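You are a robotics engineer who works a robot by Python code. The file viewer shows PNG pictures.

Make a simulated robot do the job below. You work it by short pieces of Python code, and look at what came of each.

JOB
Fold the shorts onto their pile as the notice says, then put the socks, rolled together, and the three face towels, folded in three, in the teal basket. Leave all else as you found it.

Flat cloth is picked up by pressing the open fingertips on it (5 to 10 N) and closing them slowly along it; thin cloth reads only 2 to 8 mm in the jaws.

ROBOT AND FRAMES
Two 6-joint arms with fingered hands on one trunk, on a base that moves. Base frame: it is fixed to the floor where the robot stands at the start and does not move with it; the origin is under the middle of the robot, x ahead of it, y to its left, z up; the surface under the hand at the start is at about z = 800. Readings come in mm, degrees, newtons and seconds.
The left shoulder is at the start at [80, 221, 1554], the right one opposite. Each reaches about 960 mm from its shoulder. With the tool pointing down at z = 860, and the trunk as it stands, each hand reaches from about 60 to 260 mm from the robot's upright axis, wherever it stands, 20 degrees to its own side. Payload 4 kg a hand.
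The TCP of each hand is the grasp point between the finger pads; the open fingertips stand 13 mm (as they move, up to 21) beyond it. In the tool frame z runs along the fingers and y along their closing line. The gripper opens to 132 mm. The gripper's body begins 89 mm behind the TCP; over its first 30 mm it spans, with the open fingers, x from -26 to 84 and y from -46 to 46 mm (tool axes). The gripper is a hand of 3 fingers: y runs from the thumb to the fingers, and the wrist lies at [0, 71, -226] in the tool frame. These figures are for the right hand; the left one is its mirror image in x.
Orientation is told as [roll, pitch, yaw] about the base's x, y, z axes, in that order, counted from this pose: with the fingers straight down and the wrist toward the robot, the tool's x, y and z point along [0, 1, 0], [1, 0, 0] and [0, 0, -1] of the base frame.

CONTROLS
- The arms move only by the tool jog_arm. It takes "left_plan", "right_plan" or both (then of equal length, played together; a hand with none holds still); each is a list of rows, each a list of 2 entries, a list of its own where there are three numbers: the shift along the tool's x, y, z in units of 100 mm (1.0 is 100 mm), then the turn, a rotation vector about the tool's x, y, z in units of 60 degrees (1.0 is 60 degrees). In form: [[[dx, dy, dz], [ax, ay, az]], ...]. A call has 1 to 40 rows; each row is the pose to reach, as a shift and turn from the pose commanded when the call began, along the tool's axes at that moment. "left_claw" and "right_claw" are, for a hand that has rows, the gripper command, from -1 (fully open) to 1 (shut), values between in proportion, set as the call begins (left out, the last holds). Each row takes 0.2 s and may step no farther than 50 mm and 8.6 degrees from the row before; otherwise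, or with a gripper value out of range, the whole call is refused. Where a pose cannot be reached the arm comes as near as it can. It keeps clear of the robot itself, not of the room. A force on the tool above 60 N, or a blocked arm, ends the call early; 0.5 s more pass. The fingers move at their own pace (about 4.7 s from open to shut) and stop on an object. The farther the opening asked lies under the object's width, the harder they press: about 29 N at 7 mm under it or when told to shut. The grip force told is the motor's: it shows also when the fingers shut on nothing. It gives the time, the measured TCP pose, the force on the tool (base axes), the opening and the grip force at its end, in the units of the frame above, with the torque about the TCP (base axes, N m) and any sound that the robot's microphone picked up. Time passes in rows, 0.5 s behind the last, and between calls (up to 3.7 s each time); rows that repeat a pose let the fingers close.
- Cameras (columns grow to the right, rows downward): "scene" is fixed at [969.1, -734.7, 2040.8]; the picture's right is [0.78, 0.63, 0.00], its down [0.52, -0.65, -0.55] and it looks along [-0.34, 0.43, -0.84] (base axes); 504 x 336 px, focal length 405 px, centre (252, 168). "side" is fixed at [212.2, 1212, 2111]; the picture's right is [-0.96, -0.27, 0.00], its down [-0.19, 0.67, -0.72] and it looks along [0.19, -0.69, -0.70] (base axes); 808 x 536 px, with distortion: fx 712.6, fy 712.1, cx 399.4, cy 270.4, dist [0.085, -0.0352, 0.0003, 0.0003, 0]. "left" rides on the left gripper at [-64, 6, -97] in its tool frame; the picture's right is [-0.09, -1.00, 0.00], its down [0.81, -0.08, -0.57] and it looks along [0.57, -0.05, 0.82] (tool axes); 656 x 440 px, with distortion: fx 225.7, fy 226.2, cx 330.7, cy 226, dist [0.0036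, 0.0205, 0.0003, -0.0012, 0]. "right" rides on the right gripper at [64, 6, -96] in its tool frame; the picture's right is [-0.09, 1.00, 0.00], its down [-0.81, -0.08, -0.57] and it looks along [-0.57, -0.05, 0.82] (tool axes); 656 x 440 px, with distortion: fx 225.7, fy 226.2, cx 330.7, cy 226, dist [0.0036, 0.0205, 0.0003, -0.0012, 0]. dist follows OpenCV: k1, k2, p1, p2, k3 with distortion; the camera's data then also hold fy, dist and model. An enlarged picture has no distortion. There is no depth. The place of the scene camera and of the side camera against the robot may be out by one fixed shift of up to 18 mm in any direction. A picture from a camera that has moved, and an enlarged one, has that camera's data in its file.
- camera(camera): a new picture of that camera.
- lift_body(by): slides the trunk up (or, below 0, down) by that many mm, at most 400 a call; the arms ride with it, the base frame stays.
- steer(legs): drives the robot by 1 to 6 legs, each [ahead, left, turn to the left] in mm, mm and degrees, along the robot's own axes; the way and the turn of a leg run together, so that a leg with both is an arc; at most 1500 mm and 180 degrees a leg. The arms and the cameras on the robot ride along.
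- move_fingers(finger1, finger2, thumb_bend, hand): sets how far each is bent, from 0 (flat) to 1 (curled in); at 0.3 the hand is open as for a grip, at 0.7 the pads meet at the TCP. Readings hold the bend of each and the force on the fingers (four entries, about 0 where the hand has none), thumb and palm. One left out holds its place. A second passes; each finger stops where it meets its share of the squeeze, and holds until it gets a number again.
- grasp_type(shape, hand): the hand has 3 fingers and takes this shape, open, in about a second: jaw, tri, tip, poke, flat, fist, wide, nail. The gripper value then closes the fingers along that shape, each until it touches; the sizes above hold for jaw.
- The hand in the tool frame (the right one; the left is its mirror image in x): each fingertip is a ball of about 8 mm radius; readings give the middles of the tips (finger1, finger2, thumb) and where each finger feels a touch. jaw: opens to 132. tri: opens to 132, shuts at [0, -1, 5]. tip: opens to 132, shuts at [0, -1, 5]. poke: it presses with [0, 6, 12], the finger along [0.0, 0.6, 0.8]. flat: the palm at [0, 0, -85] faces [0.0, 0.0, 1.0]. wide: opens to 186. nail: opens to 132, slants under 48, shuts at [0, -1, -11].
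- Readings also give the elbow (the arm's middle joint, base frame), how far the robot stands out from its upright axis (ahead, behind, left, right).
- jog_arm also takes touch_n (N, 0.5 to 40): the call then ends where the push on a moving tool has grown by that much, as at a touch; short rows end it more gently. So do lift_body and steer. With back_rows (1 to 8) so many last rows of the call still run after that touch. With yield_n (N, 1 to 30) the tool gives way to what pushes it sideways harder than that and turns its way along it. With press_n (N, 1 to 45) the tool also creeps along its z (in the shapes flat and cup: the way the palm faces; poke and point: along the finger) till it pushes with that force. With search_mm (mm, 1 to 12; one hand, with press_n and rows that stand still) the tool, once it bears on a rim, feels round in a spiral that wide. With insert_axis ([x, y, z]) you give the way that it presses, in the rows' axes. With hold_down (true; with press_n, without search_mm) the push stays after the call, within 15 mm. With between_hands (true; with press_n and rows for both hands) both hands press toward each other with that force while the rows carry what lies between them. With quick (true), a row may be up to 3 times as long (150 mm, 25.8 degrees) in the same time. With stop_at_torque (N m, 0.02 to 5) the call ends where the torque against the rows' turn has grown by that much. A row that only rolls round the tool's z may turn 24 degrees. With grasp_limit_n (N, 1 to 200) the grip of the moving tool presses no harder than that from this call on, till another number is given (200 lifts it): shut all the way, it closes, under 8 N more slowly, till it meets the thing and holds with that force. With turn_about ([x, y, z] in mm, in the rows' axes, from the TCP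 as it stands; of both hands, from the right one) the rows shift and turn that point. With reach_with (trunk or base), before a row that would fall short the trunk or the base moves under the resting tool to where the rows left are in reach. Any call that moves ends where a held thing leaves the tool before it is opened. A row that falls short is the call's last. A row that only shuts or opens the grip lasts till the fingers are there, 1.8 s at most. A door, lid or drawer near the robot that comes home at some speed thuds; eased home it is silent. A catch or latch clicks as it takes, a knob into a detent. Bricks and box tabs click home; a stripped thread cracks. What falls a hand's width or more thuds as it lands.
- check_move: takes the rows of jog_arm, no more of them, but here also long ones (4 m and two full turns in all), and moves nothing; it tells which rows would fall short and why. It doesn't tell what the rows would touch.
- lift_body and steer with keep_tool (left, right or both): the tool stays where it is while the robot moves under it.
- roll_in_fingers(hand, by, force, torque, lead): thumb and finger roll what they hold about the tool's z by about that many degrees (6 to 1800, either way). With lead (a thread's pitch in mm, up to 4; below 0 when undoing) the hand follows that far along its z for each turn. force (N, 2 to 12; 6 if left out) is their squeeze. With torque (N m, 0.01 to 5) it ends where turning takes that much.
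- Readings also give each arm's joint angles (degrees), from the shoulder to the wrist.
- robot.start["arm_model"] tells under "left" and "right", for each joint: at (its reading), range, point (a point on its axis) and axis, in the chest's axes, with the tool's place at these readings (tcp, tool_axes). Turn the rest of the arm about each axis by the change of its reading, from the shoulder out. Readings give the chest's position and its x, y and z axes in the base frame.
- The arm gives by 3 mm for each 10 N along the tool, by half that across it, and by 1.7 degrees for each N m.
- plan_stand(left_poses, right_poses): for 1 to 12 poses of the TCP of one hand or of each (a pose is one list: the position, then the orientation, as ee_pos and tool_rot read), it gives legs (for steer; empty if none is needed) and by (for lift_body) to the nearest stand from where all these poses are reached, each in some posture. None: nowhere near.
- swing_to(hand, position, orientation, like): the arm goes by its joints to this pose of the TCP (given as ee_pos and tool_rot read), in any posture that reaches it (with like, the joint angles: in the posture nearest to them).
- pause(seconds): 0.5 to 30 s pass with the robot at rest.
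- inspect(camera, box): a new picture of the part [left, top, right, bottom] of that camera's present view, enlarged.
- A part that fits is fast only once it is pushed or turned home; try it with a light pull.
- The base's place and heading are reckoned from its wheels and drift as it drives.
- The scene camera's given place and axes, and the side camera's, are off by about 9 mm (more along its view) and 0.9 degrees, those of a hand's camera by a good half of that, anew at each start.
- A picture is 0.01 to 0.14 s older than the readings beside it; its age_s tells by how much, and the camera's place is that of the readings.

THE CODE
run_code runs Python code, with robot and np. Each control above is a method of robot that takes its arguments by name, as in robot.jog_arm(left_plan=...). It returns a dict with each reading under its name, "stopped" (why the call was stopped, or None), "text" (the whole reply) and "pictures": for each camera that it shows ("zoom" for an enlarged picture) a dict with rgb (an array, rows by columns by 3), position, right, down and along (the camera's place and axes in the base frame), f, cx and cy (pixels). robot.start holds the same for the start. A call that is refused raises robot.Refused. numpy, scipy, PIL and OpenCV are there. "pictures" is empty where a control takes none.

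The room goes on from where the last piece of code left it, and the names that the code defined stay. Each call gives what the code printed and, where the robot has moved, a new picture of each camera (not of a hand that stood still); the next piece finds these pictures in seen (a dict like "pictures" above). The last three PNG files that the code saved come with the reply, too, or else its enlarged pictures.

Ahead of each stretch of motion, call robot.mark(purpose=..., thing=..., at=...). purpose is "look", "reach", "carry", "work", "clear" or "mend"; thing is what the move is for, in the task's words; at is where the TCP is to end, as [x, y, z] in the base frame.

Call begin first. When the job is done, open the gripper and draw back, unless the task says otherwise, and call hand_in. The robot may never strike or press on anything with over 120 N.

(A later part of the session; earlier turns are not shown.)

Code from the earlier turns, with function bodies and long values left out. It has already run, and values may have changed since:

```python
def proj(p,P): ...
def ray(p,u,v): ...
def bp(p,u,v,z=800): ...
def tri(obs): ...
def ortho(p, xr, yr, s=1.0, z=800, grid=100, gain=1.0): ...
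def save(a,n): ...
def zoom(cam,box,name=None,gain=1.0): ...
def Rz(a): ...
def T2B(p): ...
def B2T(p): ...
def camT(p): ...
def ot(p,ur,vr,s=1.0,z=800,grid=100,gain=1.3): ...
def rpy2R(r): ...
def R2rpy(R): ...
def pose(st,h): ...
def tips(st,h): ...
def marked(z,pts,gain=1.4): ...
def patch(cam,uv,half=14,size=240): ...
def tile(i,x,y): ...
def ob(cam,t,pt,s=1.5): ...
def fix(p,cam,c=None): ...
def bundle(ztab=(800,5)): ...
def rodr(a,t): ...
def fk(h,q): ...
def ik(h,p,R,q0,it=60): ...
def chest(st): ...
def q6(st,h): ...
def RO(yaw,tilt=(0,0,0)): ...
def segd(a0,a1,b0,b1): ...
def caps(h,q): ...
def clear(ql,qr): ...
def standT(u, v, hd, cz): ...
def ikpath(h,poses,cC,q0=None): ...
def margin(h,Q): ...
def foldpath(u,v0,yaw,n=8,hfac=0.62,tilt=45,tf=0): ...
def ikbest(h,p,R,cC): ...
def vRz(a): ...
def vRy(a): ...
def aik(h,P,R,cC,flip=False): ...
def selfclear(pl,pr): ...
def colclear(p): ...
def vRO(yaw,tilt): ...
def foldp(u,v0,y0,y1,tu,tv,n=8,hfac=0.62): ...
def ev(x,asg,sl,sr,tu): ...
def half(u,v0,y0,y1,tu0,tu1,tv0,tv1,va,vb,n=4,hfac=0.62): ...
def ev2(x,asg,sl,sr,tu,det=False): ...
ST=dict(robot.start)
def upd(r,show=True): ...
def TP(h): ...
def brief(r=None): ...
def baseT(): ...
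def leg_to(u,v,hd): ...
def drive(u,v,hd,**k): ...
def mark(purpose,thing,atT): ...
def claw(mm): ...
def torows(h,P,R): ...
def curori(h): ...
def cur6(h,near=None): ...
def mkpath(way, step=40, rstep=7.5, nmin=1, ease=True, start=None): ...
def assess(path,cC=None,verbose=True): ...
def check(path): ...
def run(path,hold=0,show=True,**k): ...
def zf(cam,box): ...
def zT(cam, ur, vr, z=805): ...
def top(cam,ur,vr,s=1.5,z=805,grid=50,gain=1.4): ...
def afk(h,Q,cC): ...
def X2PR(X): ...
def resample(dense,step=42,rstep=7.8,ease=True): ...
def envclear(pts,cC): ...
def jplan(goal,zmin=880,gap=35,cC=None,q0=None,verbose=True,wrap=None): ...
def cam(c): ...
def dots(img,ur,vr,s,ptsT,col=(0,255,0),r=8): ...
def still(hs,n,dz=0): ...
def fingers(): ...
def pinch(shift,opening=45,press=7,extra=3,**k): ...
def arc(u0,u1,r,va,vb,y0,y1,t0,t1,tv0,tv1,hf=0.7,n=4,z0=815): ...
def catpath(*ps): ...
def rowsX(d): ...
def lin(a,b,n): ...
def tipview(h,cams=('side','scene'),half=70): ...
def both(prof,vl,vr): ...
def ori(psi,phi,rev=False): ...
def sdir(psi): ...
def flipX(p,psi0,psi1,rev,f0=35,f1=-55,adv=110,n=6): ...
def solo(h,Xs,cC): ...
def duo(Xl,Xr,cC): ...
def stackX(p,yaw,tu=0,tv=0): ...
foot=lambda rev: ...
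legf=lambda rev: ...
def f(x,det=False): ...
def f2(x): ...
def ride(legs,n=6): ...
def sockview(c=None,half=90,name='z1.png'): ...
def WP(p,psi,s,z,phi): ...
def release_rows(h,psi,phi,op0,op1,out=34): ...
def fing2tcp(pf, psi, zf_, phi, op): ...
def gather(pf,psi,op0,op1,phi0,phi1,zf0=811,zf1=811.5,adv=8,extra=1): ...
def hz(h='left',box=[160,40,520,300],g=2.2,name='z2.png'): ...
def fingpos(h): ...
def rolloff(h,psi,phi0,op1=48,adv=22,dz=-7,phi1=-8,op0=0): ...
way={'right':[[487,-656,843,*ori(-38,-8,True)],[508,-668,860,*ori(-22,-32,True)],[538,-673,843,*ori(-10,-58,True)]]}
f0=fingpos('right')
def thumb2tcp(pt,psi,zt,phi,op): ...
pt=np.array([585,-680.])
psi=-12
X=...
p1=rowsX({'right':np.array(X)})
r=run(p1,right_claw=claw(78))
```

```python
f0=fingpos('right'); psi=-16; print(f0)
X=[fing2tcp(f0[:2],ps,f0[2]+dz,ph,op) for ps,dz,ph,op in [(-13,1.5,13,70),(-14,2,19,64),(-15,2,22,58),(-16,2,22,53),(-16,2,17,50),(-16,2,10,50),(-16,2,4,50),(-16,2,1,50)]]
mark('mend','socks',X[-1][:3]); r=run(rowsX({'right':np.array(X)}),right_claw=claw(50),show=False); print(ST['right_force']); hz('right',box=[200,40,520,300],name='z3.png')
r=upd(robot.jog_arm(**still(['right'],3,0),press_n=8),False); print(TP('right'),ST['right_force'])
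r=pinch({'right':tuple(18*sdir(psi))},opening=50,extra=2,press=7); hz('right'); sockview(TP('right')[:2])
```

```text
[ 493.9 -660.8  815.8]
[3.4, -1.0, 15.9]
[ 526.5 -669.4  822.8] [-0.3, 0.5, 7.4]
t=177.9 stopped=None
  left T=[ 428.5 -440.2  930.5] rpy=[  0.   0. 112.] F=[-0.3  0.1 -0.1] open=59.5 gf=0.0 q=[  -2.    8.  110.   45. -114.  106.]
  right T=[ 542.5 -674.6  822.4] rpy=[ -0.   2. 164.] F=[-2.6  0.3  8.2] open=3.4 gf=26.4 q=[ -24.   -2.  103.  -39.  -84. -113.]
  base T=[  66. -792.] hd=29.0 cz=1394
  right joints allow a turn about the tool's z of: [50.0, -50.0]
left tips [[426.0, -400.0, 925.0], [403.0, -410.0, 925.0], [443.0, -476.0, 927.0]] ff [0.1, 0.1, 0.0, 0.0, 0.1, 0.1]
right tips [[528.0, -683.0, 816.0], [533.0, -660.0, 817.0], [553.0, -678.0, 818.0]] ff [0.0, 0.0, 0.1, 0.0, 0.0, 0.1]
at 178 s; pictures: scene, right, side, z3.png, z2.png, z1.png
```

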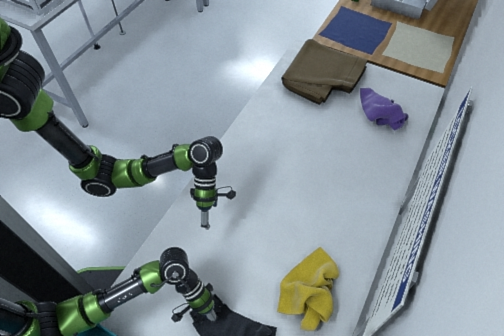

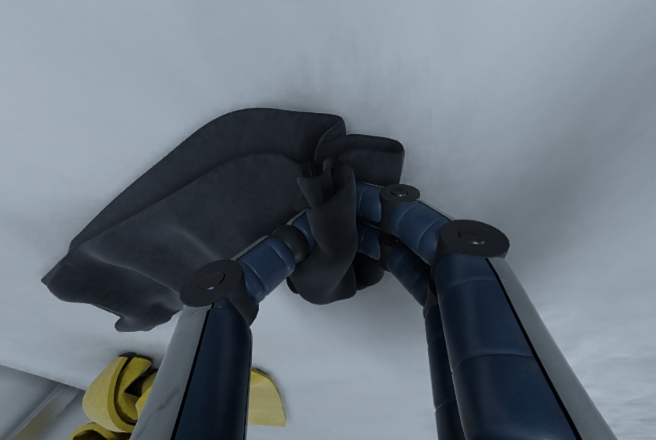

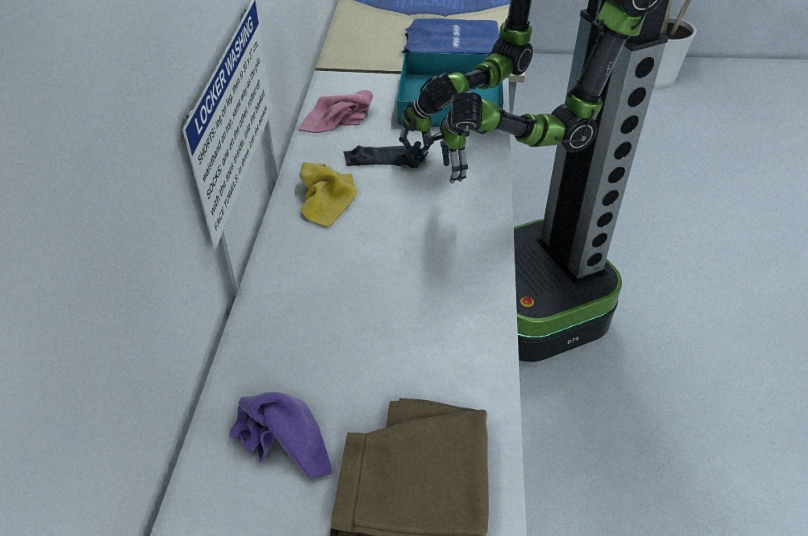

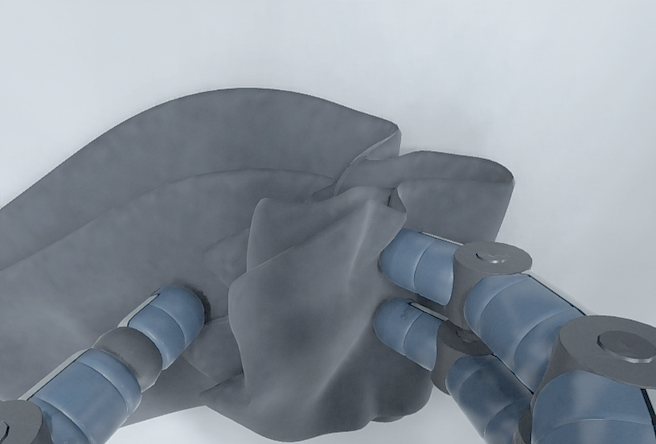

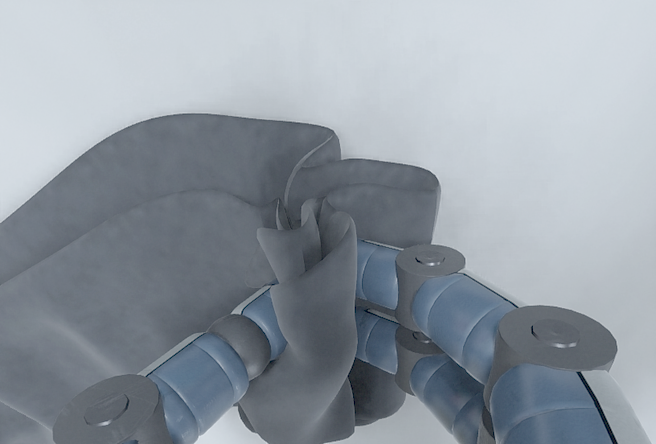

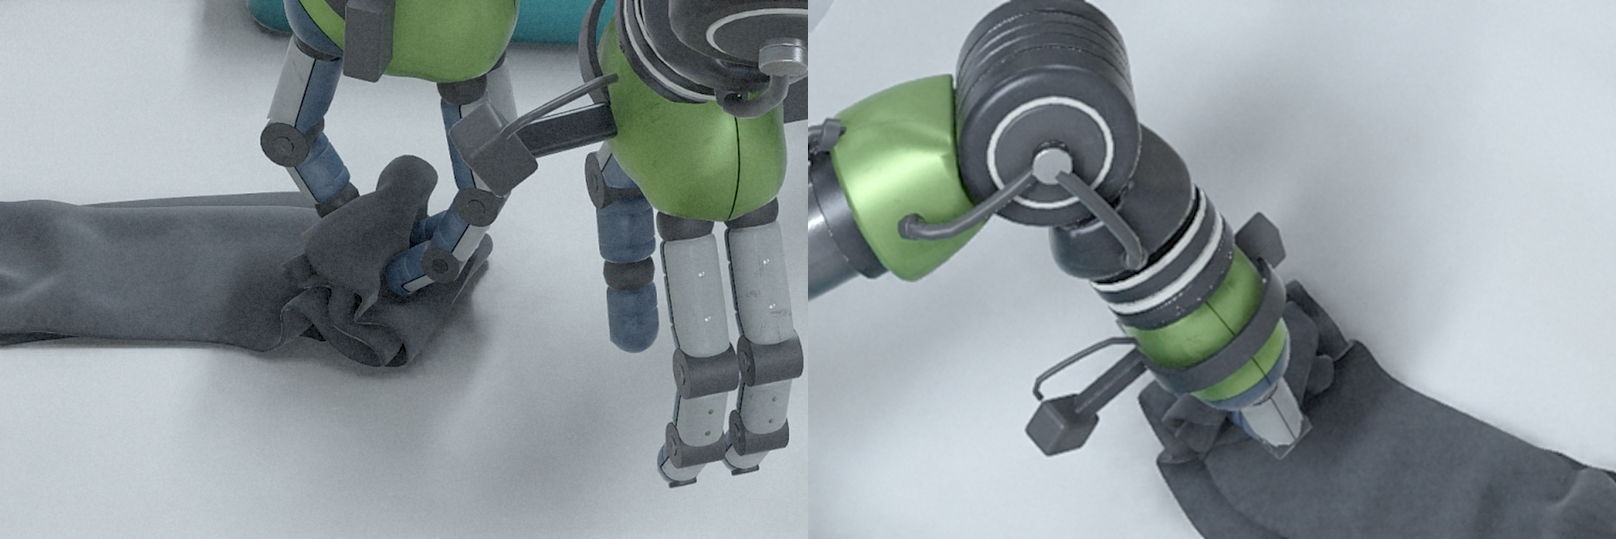

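```python
way={'right':[[505,-668,832,*ori(-16,2,True)],[470,-664,838,*ori(-14,-3,True)],[482,-666,858,*ori(-10,-30,True)],[516,-668,844,*ori(-6,-57,True)]]}
p1=mkpath(way,step=22,rstep=7.5); assess(p1); r=check(p1)
if 'every row' in r['text']:
    mark('work','socks',way['right'][-1][:3]); r=run(p1); hz('right',box=[120,40,480,320]); sockview(TP('right')[:2]+[40,0],120)
```

```text
rows 14 arm gap 95 at 2; right margins [ 75.  61.  37. 124.  10.  31.] col 97; 
every row is in reach
right fingertips at the last pose, as now bent (base frame): [[617.0, -581.0, 848.0], [615.0, -557.0, 848.0], [627.0, -568.0, 831.0]]
t=181.6 stopped=None
  left T=[ 428.9 -440.3  930.4] rpy=[  0.   0. 112.] F=[-0.1  0.  -0.2] open=59.5 gf=0.0 q=[  -2.    8.  110.   45. -114.  106.]
  right T=[ 517.2 -668.8  840.7] rpy=[  0. -57. 173.] F=[-2.3  1.1  2.1] open=5.2 gf=29.0 q=[  -3.   18.   75.   11. -106. -140.]
  base T=[  66. -792.] hd=29.0 cz=1394
  right joints allow a turn about the tool's z of: [20.0, -40.0]
at 182 s; pictures: scene, right, side, z2.png, z1.png
```

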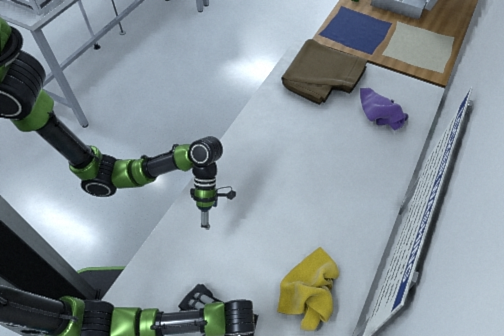

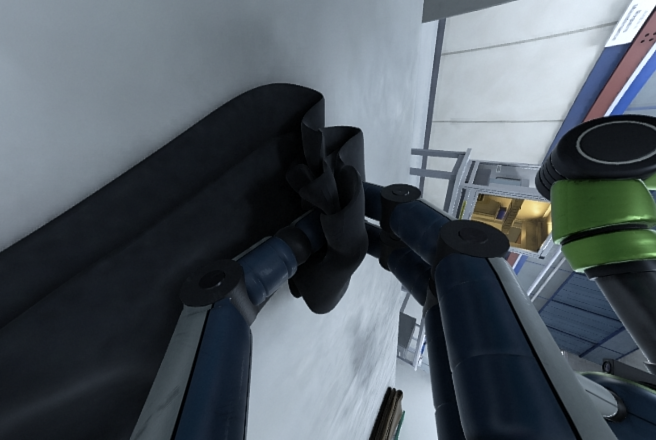

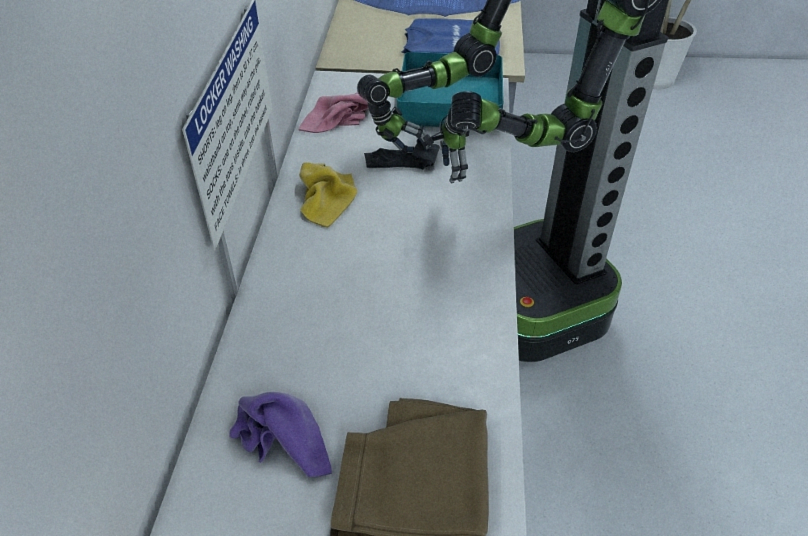

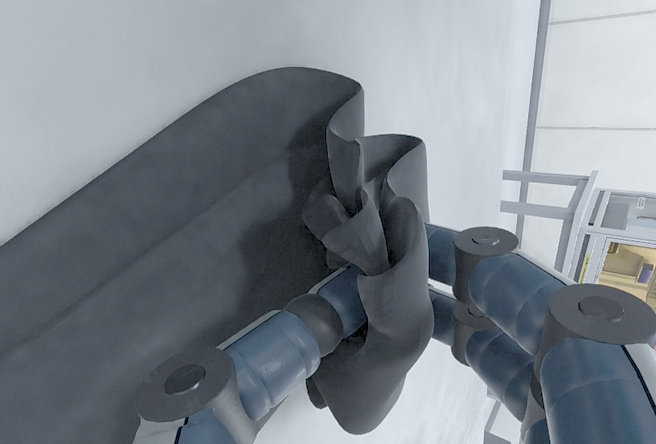

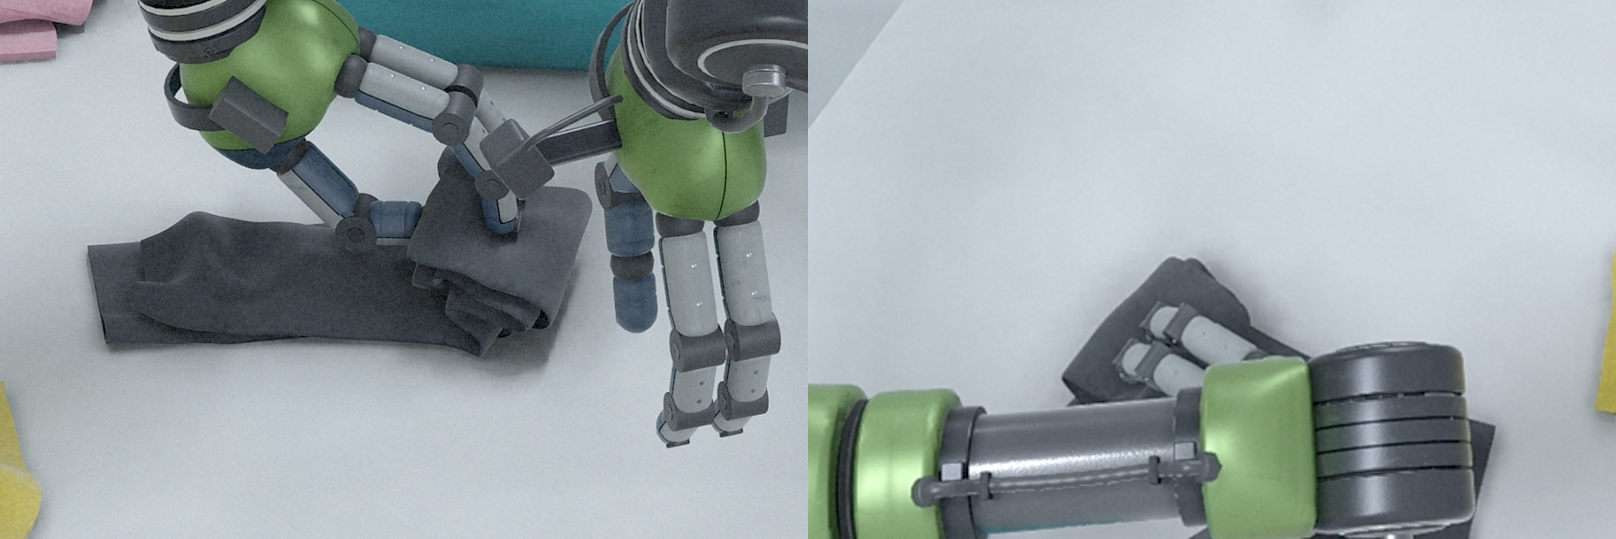

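```python
psi=-6; f0=fingpos('right'); print(f0)
X=[]
for t in np.arange(1,6)/5: X.append(fing2tcp(f0[:2],psi,f0[2]+1*t,-57+(57-24)*t,5+(33-5)*t))
for t in np.arange(1,8)/7: X.append(fing2tcp(f0[:2],psi,f0[2]+1+(828-f0[2]-1)*min(1,t*1.4),-24+54*t,33))
p1=rowsX({'right':np.array(X)}); assess(p1)
r=run(p1,right_claw=claw(33)); fingers(); zz=hz('right'); sockview(TP('right')[:2])
```

```text
[ 506.  -667.6  848.1]
rows 12 arm gap 106 at 9; right margins [66. 56. 39. 95. 12. 32.] col 91; 
t=184.5 stopped=None
  left T=[ 428.9 -440.1  930.3] rpy=[  0.   0. 112.] F=[ 0.1 -0.1 -0.1] open=59.5 gf=0.1 q=[  -2.    8.  110.   45. -114.  106.]
  right T=[ 523.8 -669.2  845. ] rpy=[  0.  30. 174.] F=[ 0.1 -0.7 -0.6] open=33.5 gf=0.1 q=[-42. -11. 105. -68. -79. -99.]
  base T=[  66. -792.] hd=29.0 cz=1394
  right joints allow a turn about the tool's z of: [60.0, -60.0]
left tips [[426.0, -400.0, 925.0], [404.0, -410.0, 924.0], [443.0, -476.0, 927.0]] ff [0.0, 0.0, 0.0, 0.0, 0.0, 0.0]
right tips [[504.0, -679.0, 828.0], [506.0, -656.0, 828.0], [548.0, -672.0, 854.0]] ff [0.0, 0.0, 0.1, 0.0, 0.0, 0.0]
at 185 s; pictures: scene, right, side, z2.png, z1.png
```

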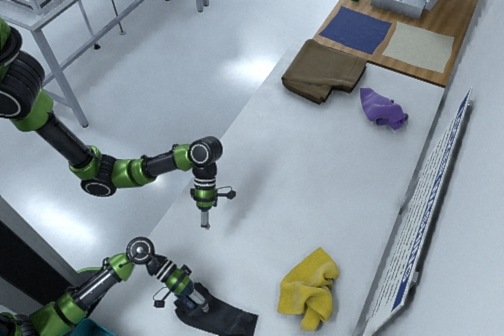

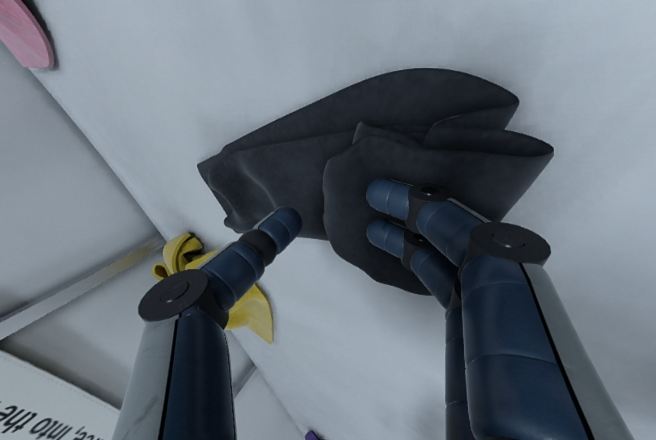

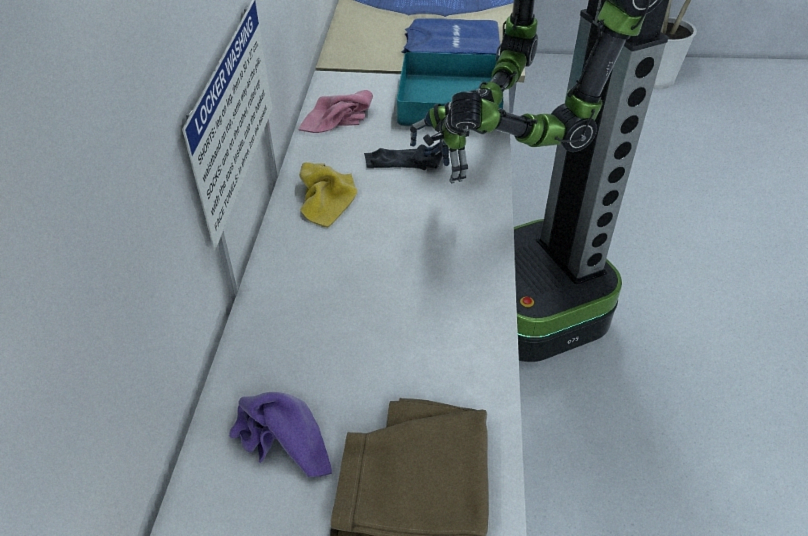

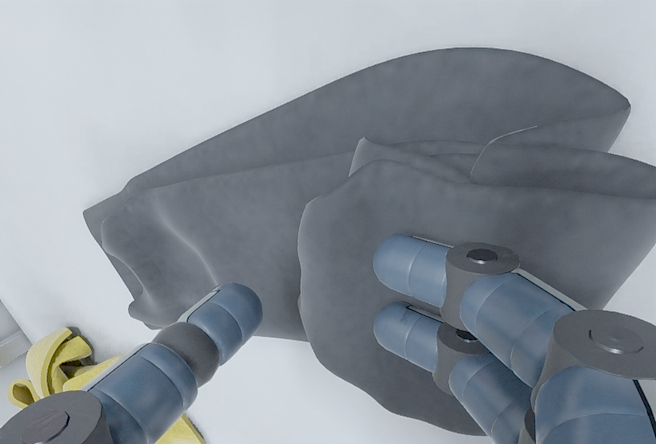

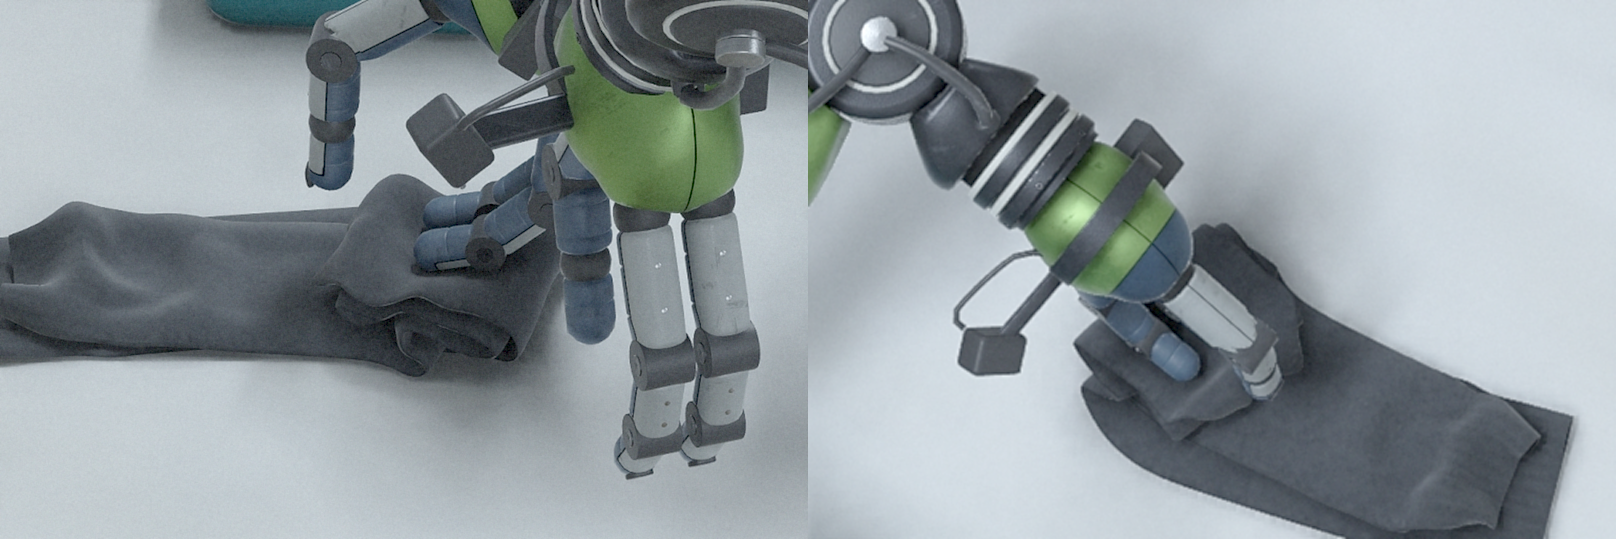

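```python
f0=fingpos('right'); psi=-6
X=[fing2tcp(f0[:2],psi,828,30,op) for op in [26,19,12,6]]
r=run(rowsX({'right':np.array(X)}),right_claw=claw(5),show=False)
t0=B2T(tips(ST,'right'))[2]; print(t0)
X=[thumb2tcp(t0[:2]+a*sdir(psi),psi,zt,ph,5) for a,zt,ph in [(1,834,22),(1.5,829,14),(2,825,6),(2.5,823,-2),(3,822.5,-10),(3.5,822.5,-18),(4,822.5,-26),(4.5,822.5,-34)]]
r=run(rowsX({'right':np.array(X)}),show=False); print(ST['right_force'],B2T(tips(ST,'right')).round(0)); hz('right',name='z3.png')
pt=t0[:2]+4.5*sdir(psi)
X=[thumb2tcp(pt,psi,822.5,ph,op) for ph,op in [(-40,8),(-43,14),(-43,20),(-41,26),(-38,31),(-35,37),(-32,42),(-29,48),(-25,54),(-21,59),(-16,65),(-10,68),(-3,68),(3,68),(7.5,68)]]
p1=rowsX({'right':np.array(X)}); assess(p1)
r=run(p1,right_claw=claw(68)); fingers(); hz('right',box=[200,40,520,300]); sockview(TP('right')[:2])
```

```text
[ 522.7 -669.7  838.3]
[-1.4, 0.5, 1.7] [[ 506. -680.  834.]
 [ 510. -656.  833.]
 [ 526. -670.  821.]]
rows 15 arm gap 107 at 13; right margins [ 72.  57.  38. 119.  14.  34.] col 92; 
t=191.8 stopped=None
  left T=[ 428.8 -440.2  930.5] rpy=[  0.   0. 112.] F=[ 0.2  0.1 -0.4] open=59.5 gf=0.1 q=[  -2.    8.  110.   45. -114.  106.]
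  right T=[ 484.8 -665.3  821.9] rpy=[  0.   8. 174.] F=[-0.6  0.2  0.5] open=67.6 gf=0.1 q=[ -36.   -9.  109.  -44.  -82. -110.]
  base T=[  66. -792.] hd=29.0 cz=1394
  right joints allow a turn about the tool's z of: [50.0, -50.0]
left tips [[426.0, -400.0, 925.0], [404.0, -410.0, 925.0], [443.0, -477.0, 927.0]] ff [0.1, 0.1, 0.0, 0.1, 0.0, 0.0]
right tips [[443.0, -672.0, 810.0], [446.0, -649.0, 811.0], [528.0, -670.0, 824.0]] ff [0.1, 0.0, 0.0, 0.0, 0.0, 0.1]
at 193 s; pictures: scene, right, side, z3.png, z2.png, z1.png
```

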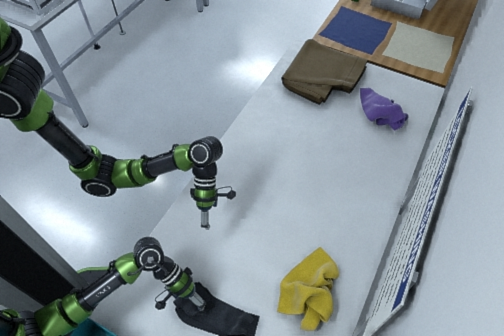

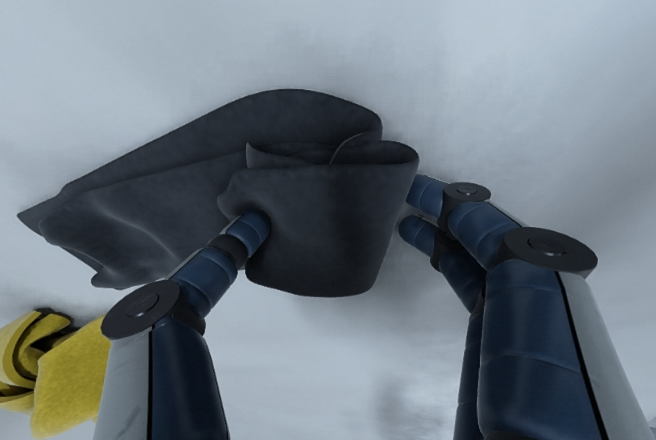

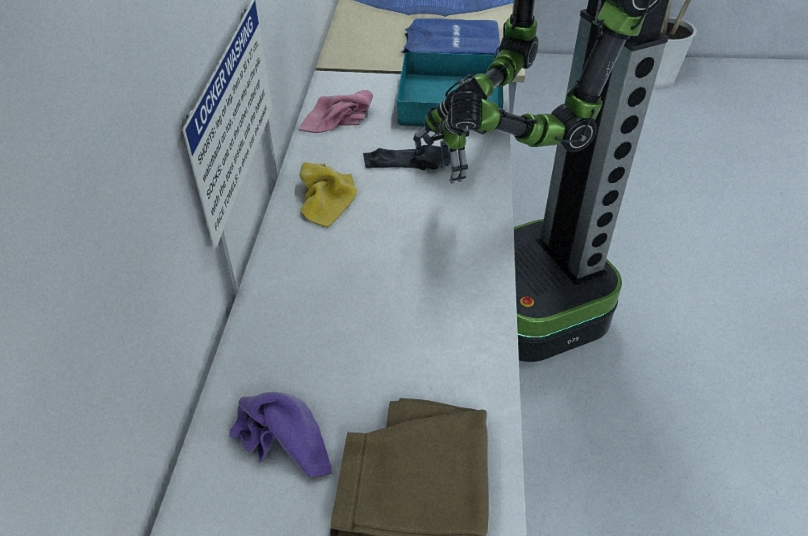

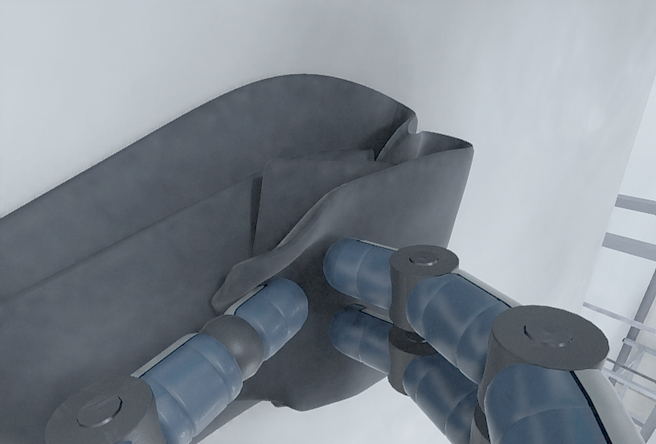

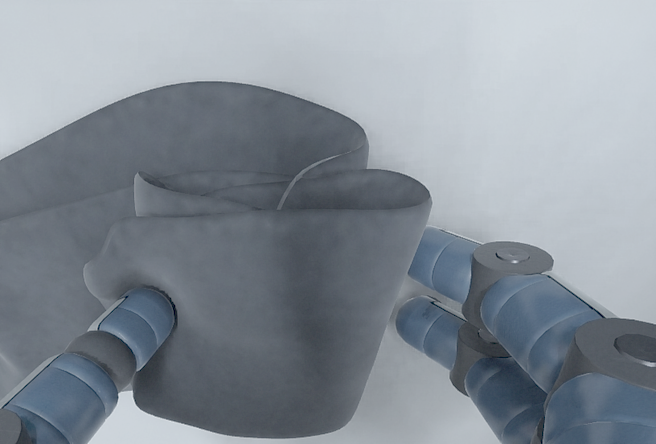

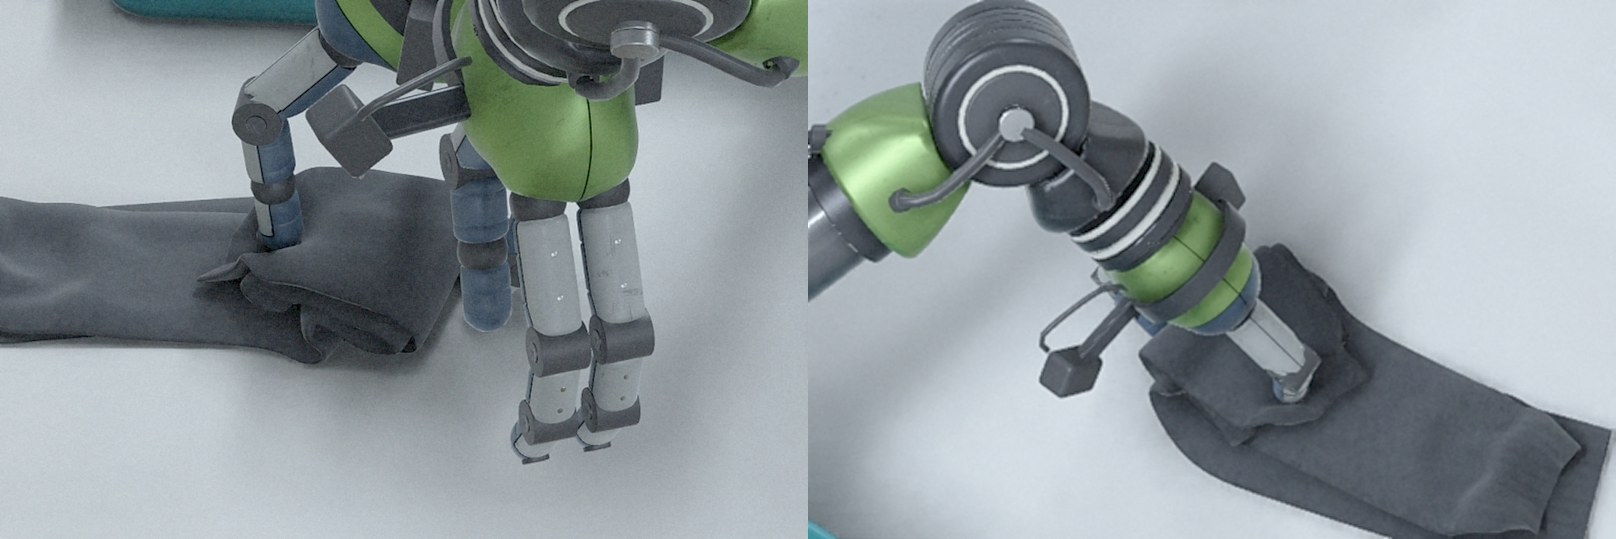

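```python
pt=B2T(tips(ST,'right'))[2][:2]
X=[thumb2tcp(pt,psi,823,ph,op) for ph,op in [(0,68),(-7,67),(-13,62),(-15,56),(-13,51),(-6,50),(1,50)]]
r=run(rowsX({'right':np.array(X[:2])}),show=False)
r=run(rowsX({'right':np.array(X[2:])}),right_claw=claw(50),show=False); print(ST['right_force'])
r=upd(robot.jog_arm(**still(['right'],4,3),press_n=8),False); print(TP('right'),ST['right_force']); hz('right',box=[200,40,520,300],name='z3.png')
r=pinch({'right':tuple(10*sdir(psi))},opening=50,extra=2,press=8); hz('right'); sockview(TP('right')[:2])
```

```text
[-1.3, -0.6, 1.0]
[ 493.6 -665.6  822.7] [-0.8, -0.7, 6.3]
t=199.8 stopped=None
  left T=[ 428.7 -440.1  930.4] rpy=[  0.   0. 112.] F=[ 0.1 -0.1  0.2] open=59.5 gf=0.0 q=[  -2.    8.  110.   45. -114.  106.]
  right T=[ 503.1 -666.8  820.5] rpy=[  0.   1. 174.] F=[-3.3  1.   7.5] open=19.2 gf=28.3 q=[ -29.   -6.  107.  -36.  -82. -118.]
  base T=[  66. -792.] hd=29.0 cz=1394
  right joints allow a turn about the tool's z of: [50.0, -40.0]
left tips [[426.0, -400.0, 925.0], [404.0, -409.0, 925.0], [443.0, -476.0, 927.0]] ff [0.0, 0.1, 0.0, 0.0, 0.0, 0.0]
right tips [[489.0, -676.0, 818.0], [491.0, -654.0, 817.0], [514.0, -668.0, 821.0]] ff [0.0, 0.0, 0.0, 0.1, 0.0, 0.0]
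at 200 s; pictures: scene, right, side, z3.png, z2.png, z1.png
```

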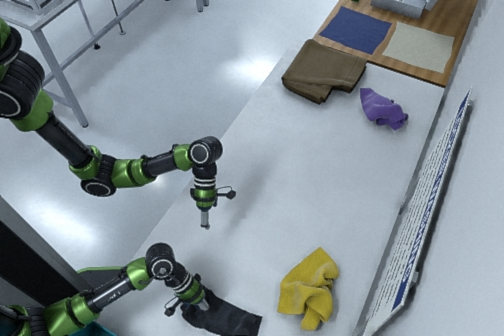

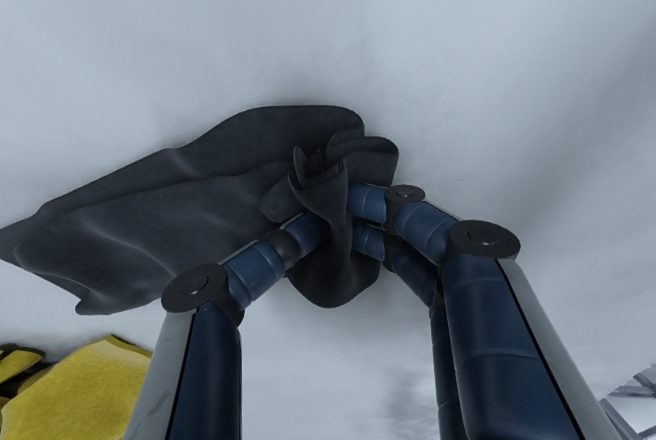

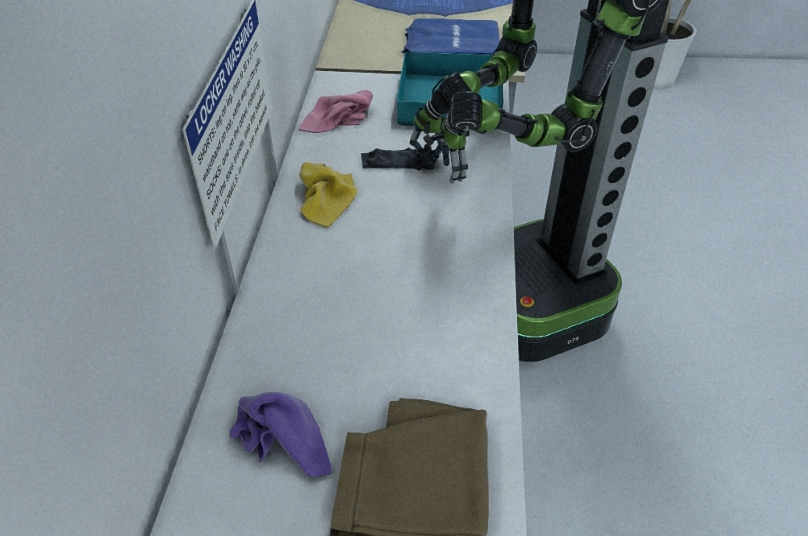

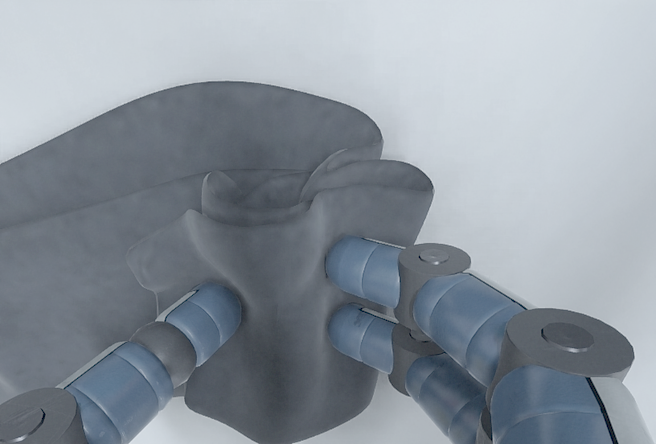

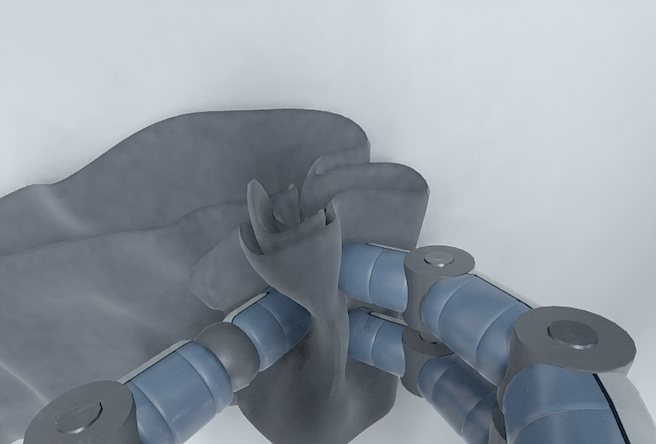

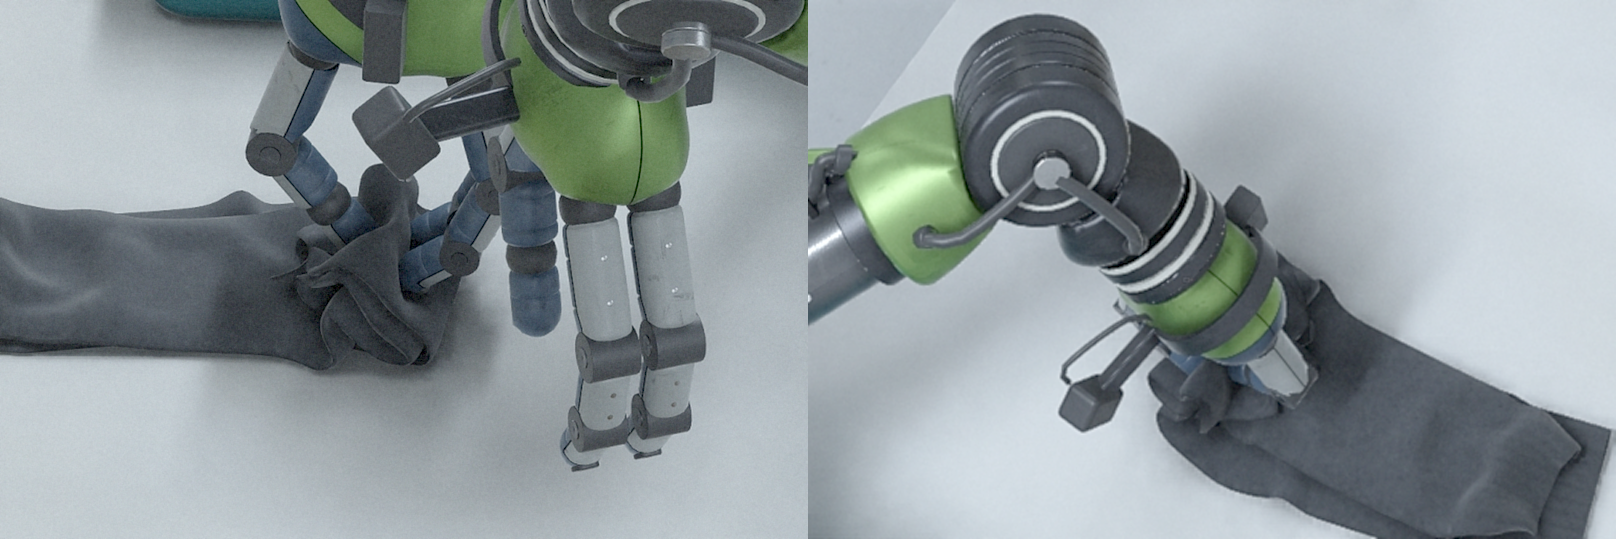

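```python
way={'right':[[503,-667,842,*ori(-6,-6,True)],[522,-668,860,*ori(-4,-30,True)],[556,-668,845,*ori(-2,-57,True)]]}
p1=mkpath(way,step=22,rstep=7.5); assess(p1); r=check(p1)
if 'every row' in r['text']:
    mark('work','socks',way['right'][-1][:3]); r=run(p1); hz('right',box=[120,40,480,320],name='z3.png')
    psi=-2; f0=fingpos('right'); op=max(5,ST['right_opening']); print(f0)
    X=[]
    for t in np.arange(1,5)/4: X.append(fing2tcp(f0[:2]+2*t*sdir(psi),psi,f0[2]-2*t,-57+(57-28)*t,op+(32-op)*t))
    for t in np.arange(1,9)/8: X.append(fing2tcp(f0[:2]+(2+2*t)*sdir(psi),psi,f0[2]-2+(827-f0[2]+2)*min(1,t*1.4),-28+60*t,32))
    r=run(rowsX({'right':np.array(X)}),right_claw=claw(32)); fingers(); zz=hz('right',box=[200,40,560,320]); sockview(TP('right')[:2])
```

```text
rows 9 arm gap 111 at 0; right margins [ 81.  62.  34. 133.  12.  25.] col 100; 
every row is in reach
right fingertips at the last pose, as now bent (base frame): [[657.0, -574.0, 852.0], [654.0, -550.0, 852.0], [671.0, -560.0, 833.0]]
t=202.2 stopped=None
  left T=[ 429.  -440.4  930.4] rpy=[  0.   0. 112.] F=[ 0.1 -0.1  0. ] open=59.5 gf=0.1 q=[  -2.    8.  110.   45. -114.  106.]
  right T=[ 557.1 -668.   842.3] rpy=[  0. -57. 178.] F=[-2.1  1.7  1.7] open=15.6 gf=29.0 q=[  -2.   25.   64.    9. -103. -146.]
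  base T=[  66. -792.] hd=29.0 cz=1394
  right joints allow a turn about the tool's z of: [40.0, -30.0]
[ 545.4 -667.5  851.1]
t=205.3 stopped=None
  left T=[ 429.  -440.1  930.3] rpy=[  0.   0. 112.] F=[-0.3 -0.4  0. ] open=59.5 gf=0.1 q=[  -2.    8.  110.   45. -114.  106.]
  right T=[ 566.4 -667.9  844.9] rpy=[ -0.  32. 178.] F=[-0.2 -1.2  1. ] open=30.7 gf=0.1 q=[ -35.  -10.  103.  -69.  -68. -101.]
  base T=[  66. -792.] hd=29.0 cz=1394
  right joints allow a turn about the tool's z of: [80.0, -50.0]
left tips [[426.0, -400.0, 925.0], [404.0, -410.0, 924.0], [443.0, -476.0, 927.0]] ff [0.0, 0.1, 0.0, 0.1, 0.1, 0.0]
right tips [[549.0, -679.0, 829.0], [550.0, -655.0, 829.0], [590.0, -668.0, 855.0]] ff [0.0, 0.0, 0.0, 0.0, 0.0, 0.1]
at 205 s; pictures: scene, right, side, z3.png, z2.png, z1.png
```

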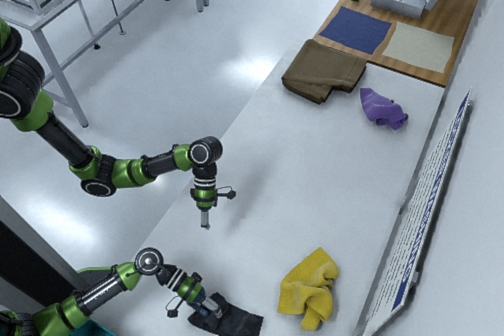

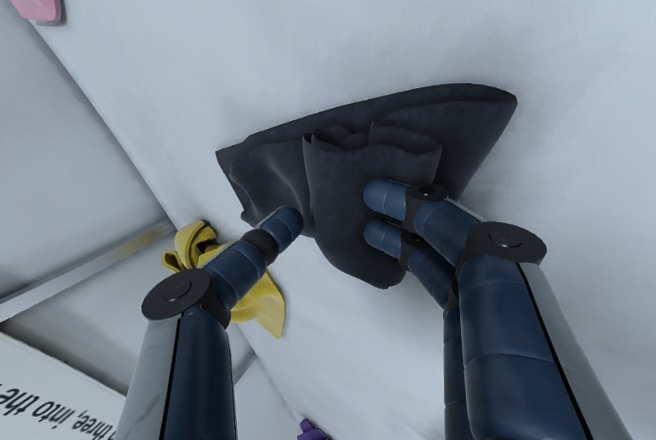

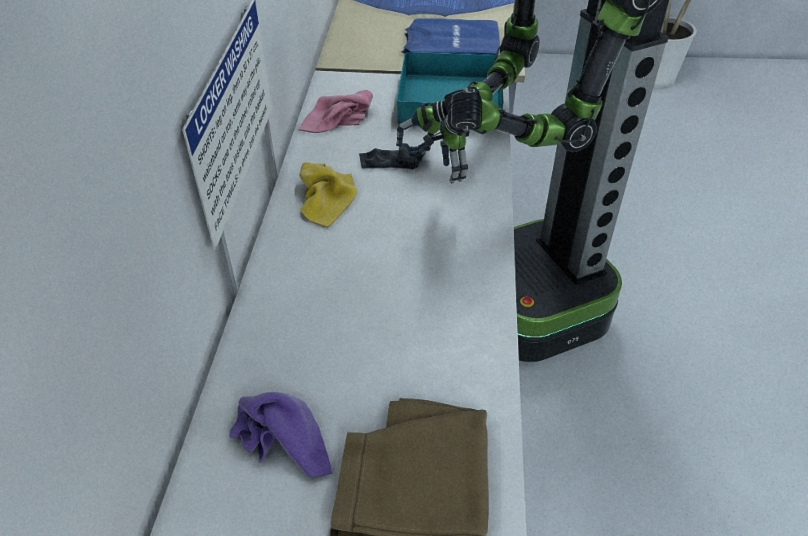

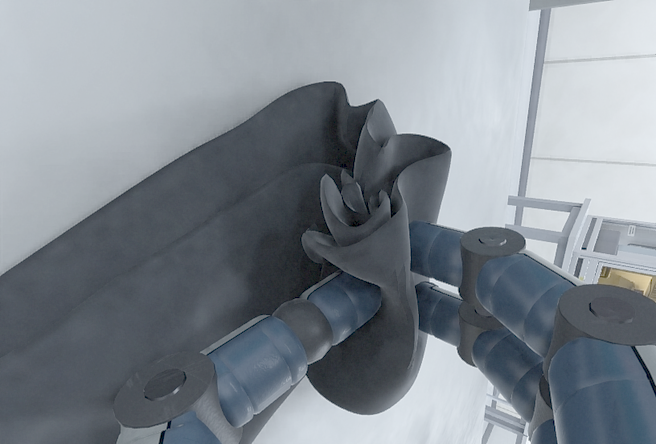

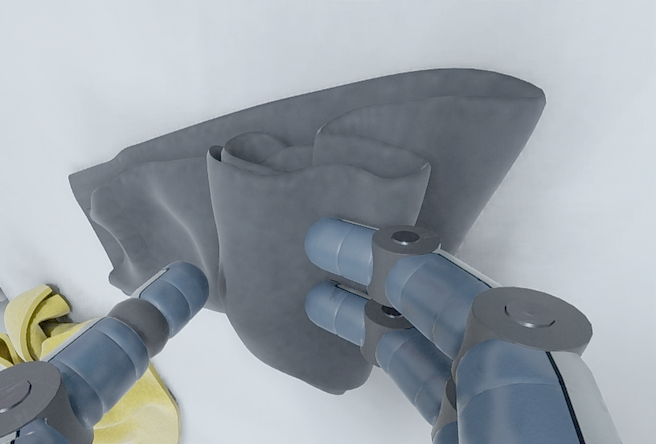

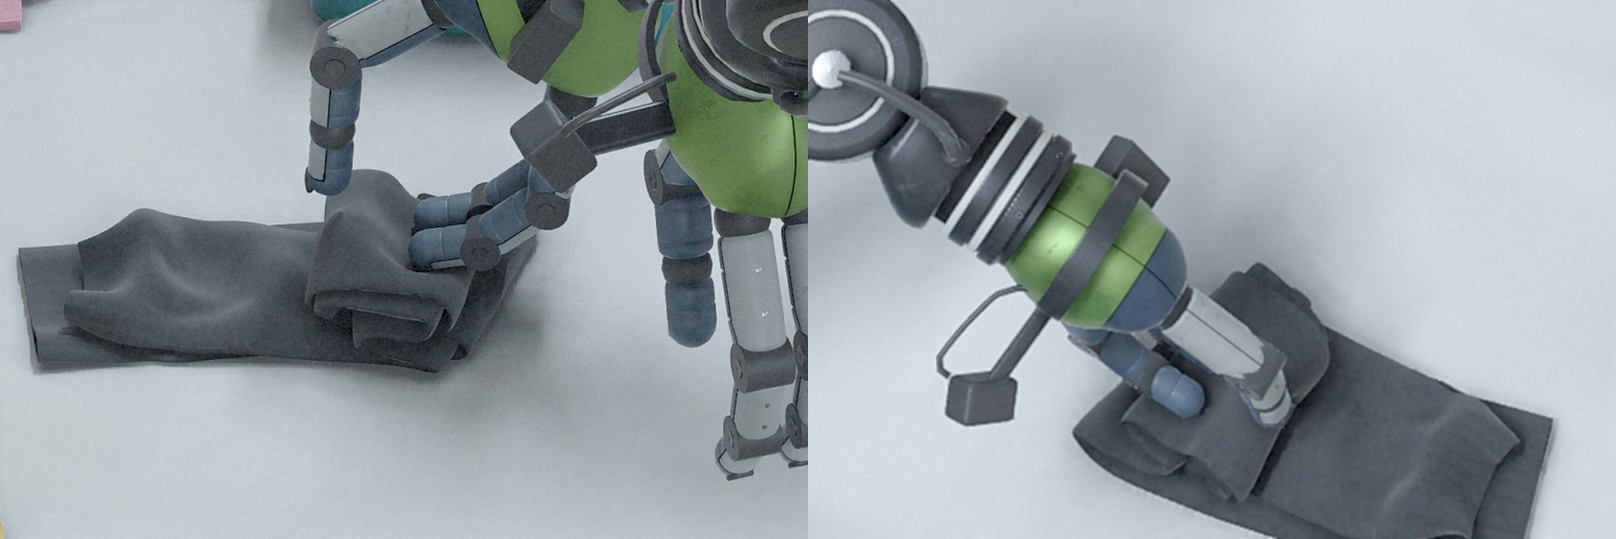

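```python
def walk(h,psi,zt,op1,phi0=32,op0=31,zf1=811):
    f0=fingpos(h)
    X=[fing2tcp(f0[:2],psi,f0[2]-0.5,phi0,op) for op in np.linspace(op0,8,5)[1:]]
    t0=f0[:2]+24*np.cos(np.radians(phi0))*sdir(psi); z0=f0[2]+24*np.sin(np.radians(phi0))
    phs=np.arange(phi0-8,-36,-8.0)
    X+=[thumb2tcp(t0+(1+0.5*i)*sdir(psi),psi,max(zt,z0-4*(i+1)),ph,8) for i,ph in enumerate(phs)]
    r=run(rowsX({h:np.array(X)}),show=False,**{h+'_claw':claw(8)}); print('thumb holds',ST[h+'_force'],B2T(tips(ST,h)).round(0).tolist())
    pt=t0+(0.5+0.5*len(phs))*sdir(psi); n=int(np.ceil((op1-8)/5.6)); ph1=np.degrees(np.arcsin((zt-zf1)/(op1+16.5)))
    seq=[(-39,10),(-43,15)]+[(-43+22*(i/(n-1))**1.5,min(op1,15+5.6*i)) for i in range(1,n)]
    seq+=[(ph,op1) for ph in np.linspace(-21,ph1,int(np.ceil((ph1+21)/7.5))+1)[1:]]
    X=[thumb2tcp(pt,psi,zt,ph,op) for ph,op in seq]
    r=run(rowsX({h:np.array(X)}),**{h+'_claw':claw(op1)}); fingers()
walk('right',-2,827,58)
hz('right',box=[200,40,520,300]); sockview(TP('right')[:2])
```

```text
thumb holds [-1.1, 1.1, 1.9] [[556.0, -681.0, 838.0], [556.0, -656.0, 838.0], [571.0, -669.0, 830.0]]
t=211.9 stopped=None
  left T=[ 429.  -440.3  930.4] rpy=[  0.   0. 112.] F=[-0.1  0.  -0.5] open=59.5 gf=0.1 q=[  -2.    8.  110.   45. -114.  106.]
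  right T=[ 537.3 -665.8  822.7] rpy=[  0.  13. 178.] F=[ 0.1 -0.2  2.5] open=56.7 gf=0.1 q=[ -30.   -8.  106.  -47.  -72. -115.]
  base T=[  66. -792.] hd=29.0 cz=1394
  right joints allow a turn about the tool's z of: [70.0, -40.0]
left tips [[426.0, -400.0, 925.0], [404.0, -410.0, 925.0], [444.0, -477.0, 927.0]] ff [0.0, 0.0, 0.1, 0.0, 0.0, 0.0]
right tips [[502.0, -677.0, 809.0], [503.0, -653.0, 809.0], [574.0, -668.0, 827.0]] ff [1.2, 0.0, 0.0, 0.0, 0.0, 0.0]
at 212 s; pictures: scene, right, side, z2.png, z1.png
```

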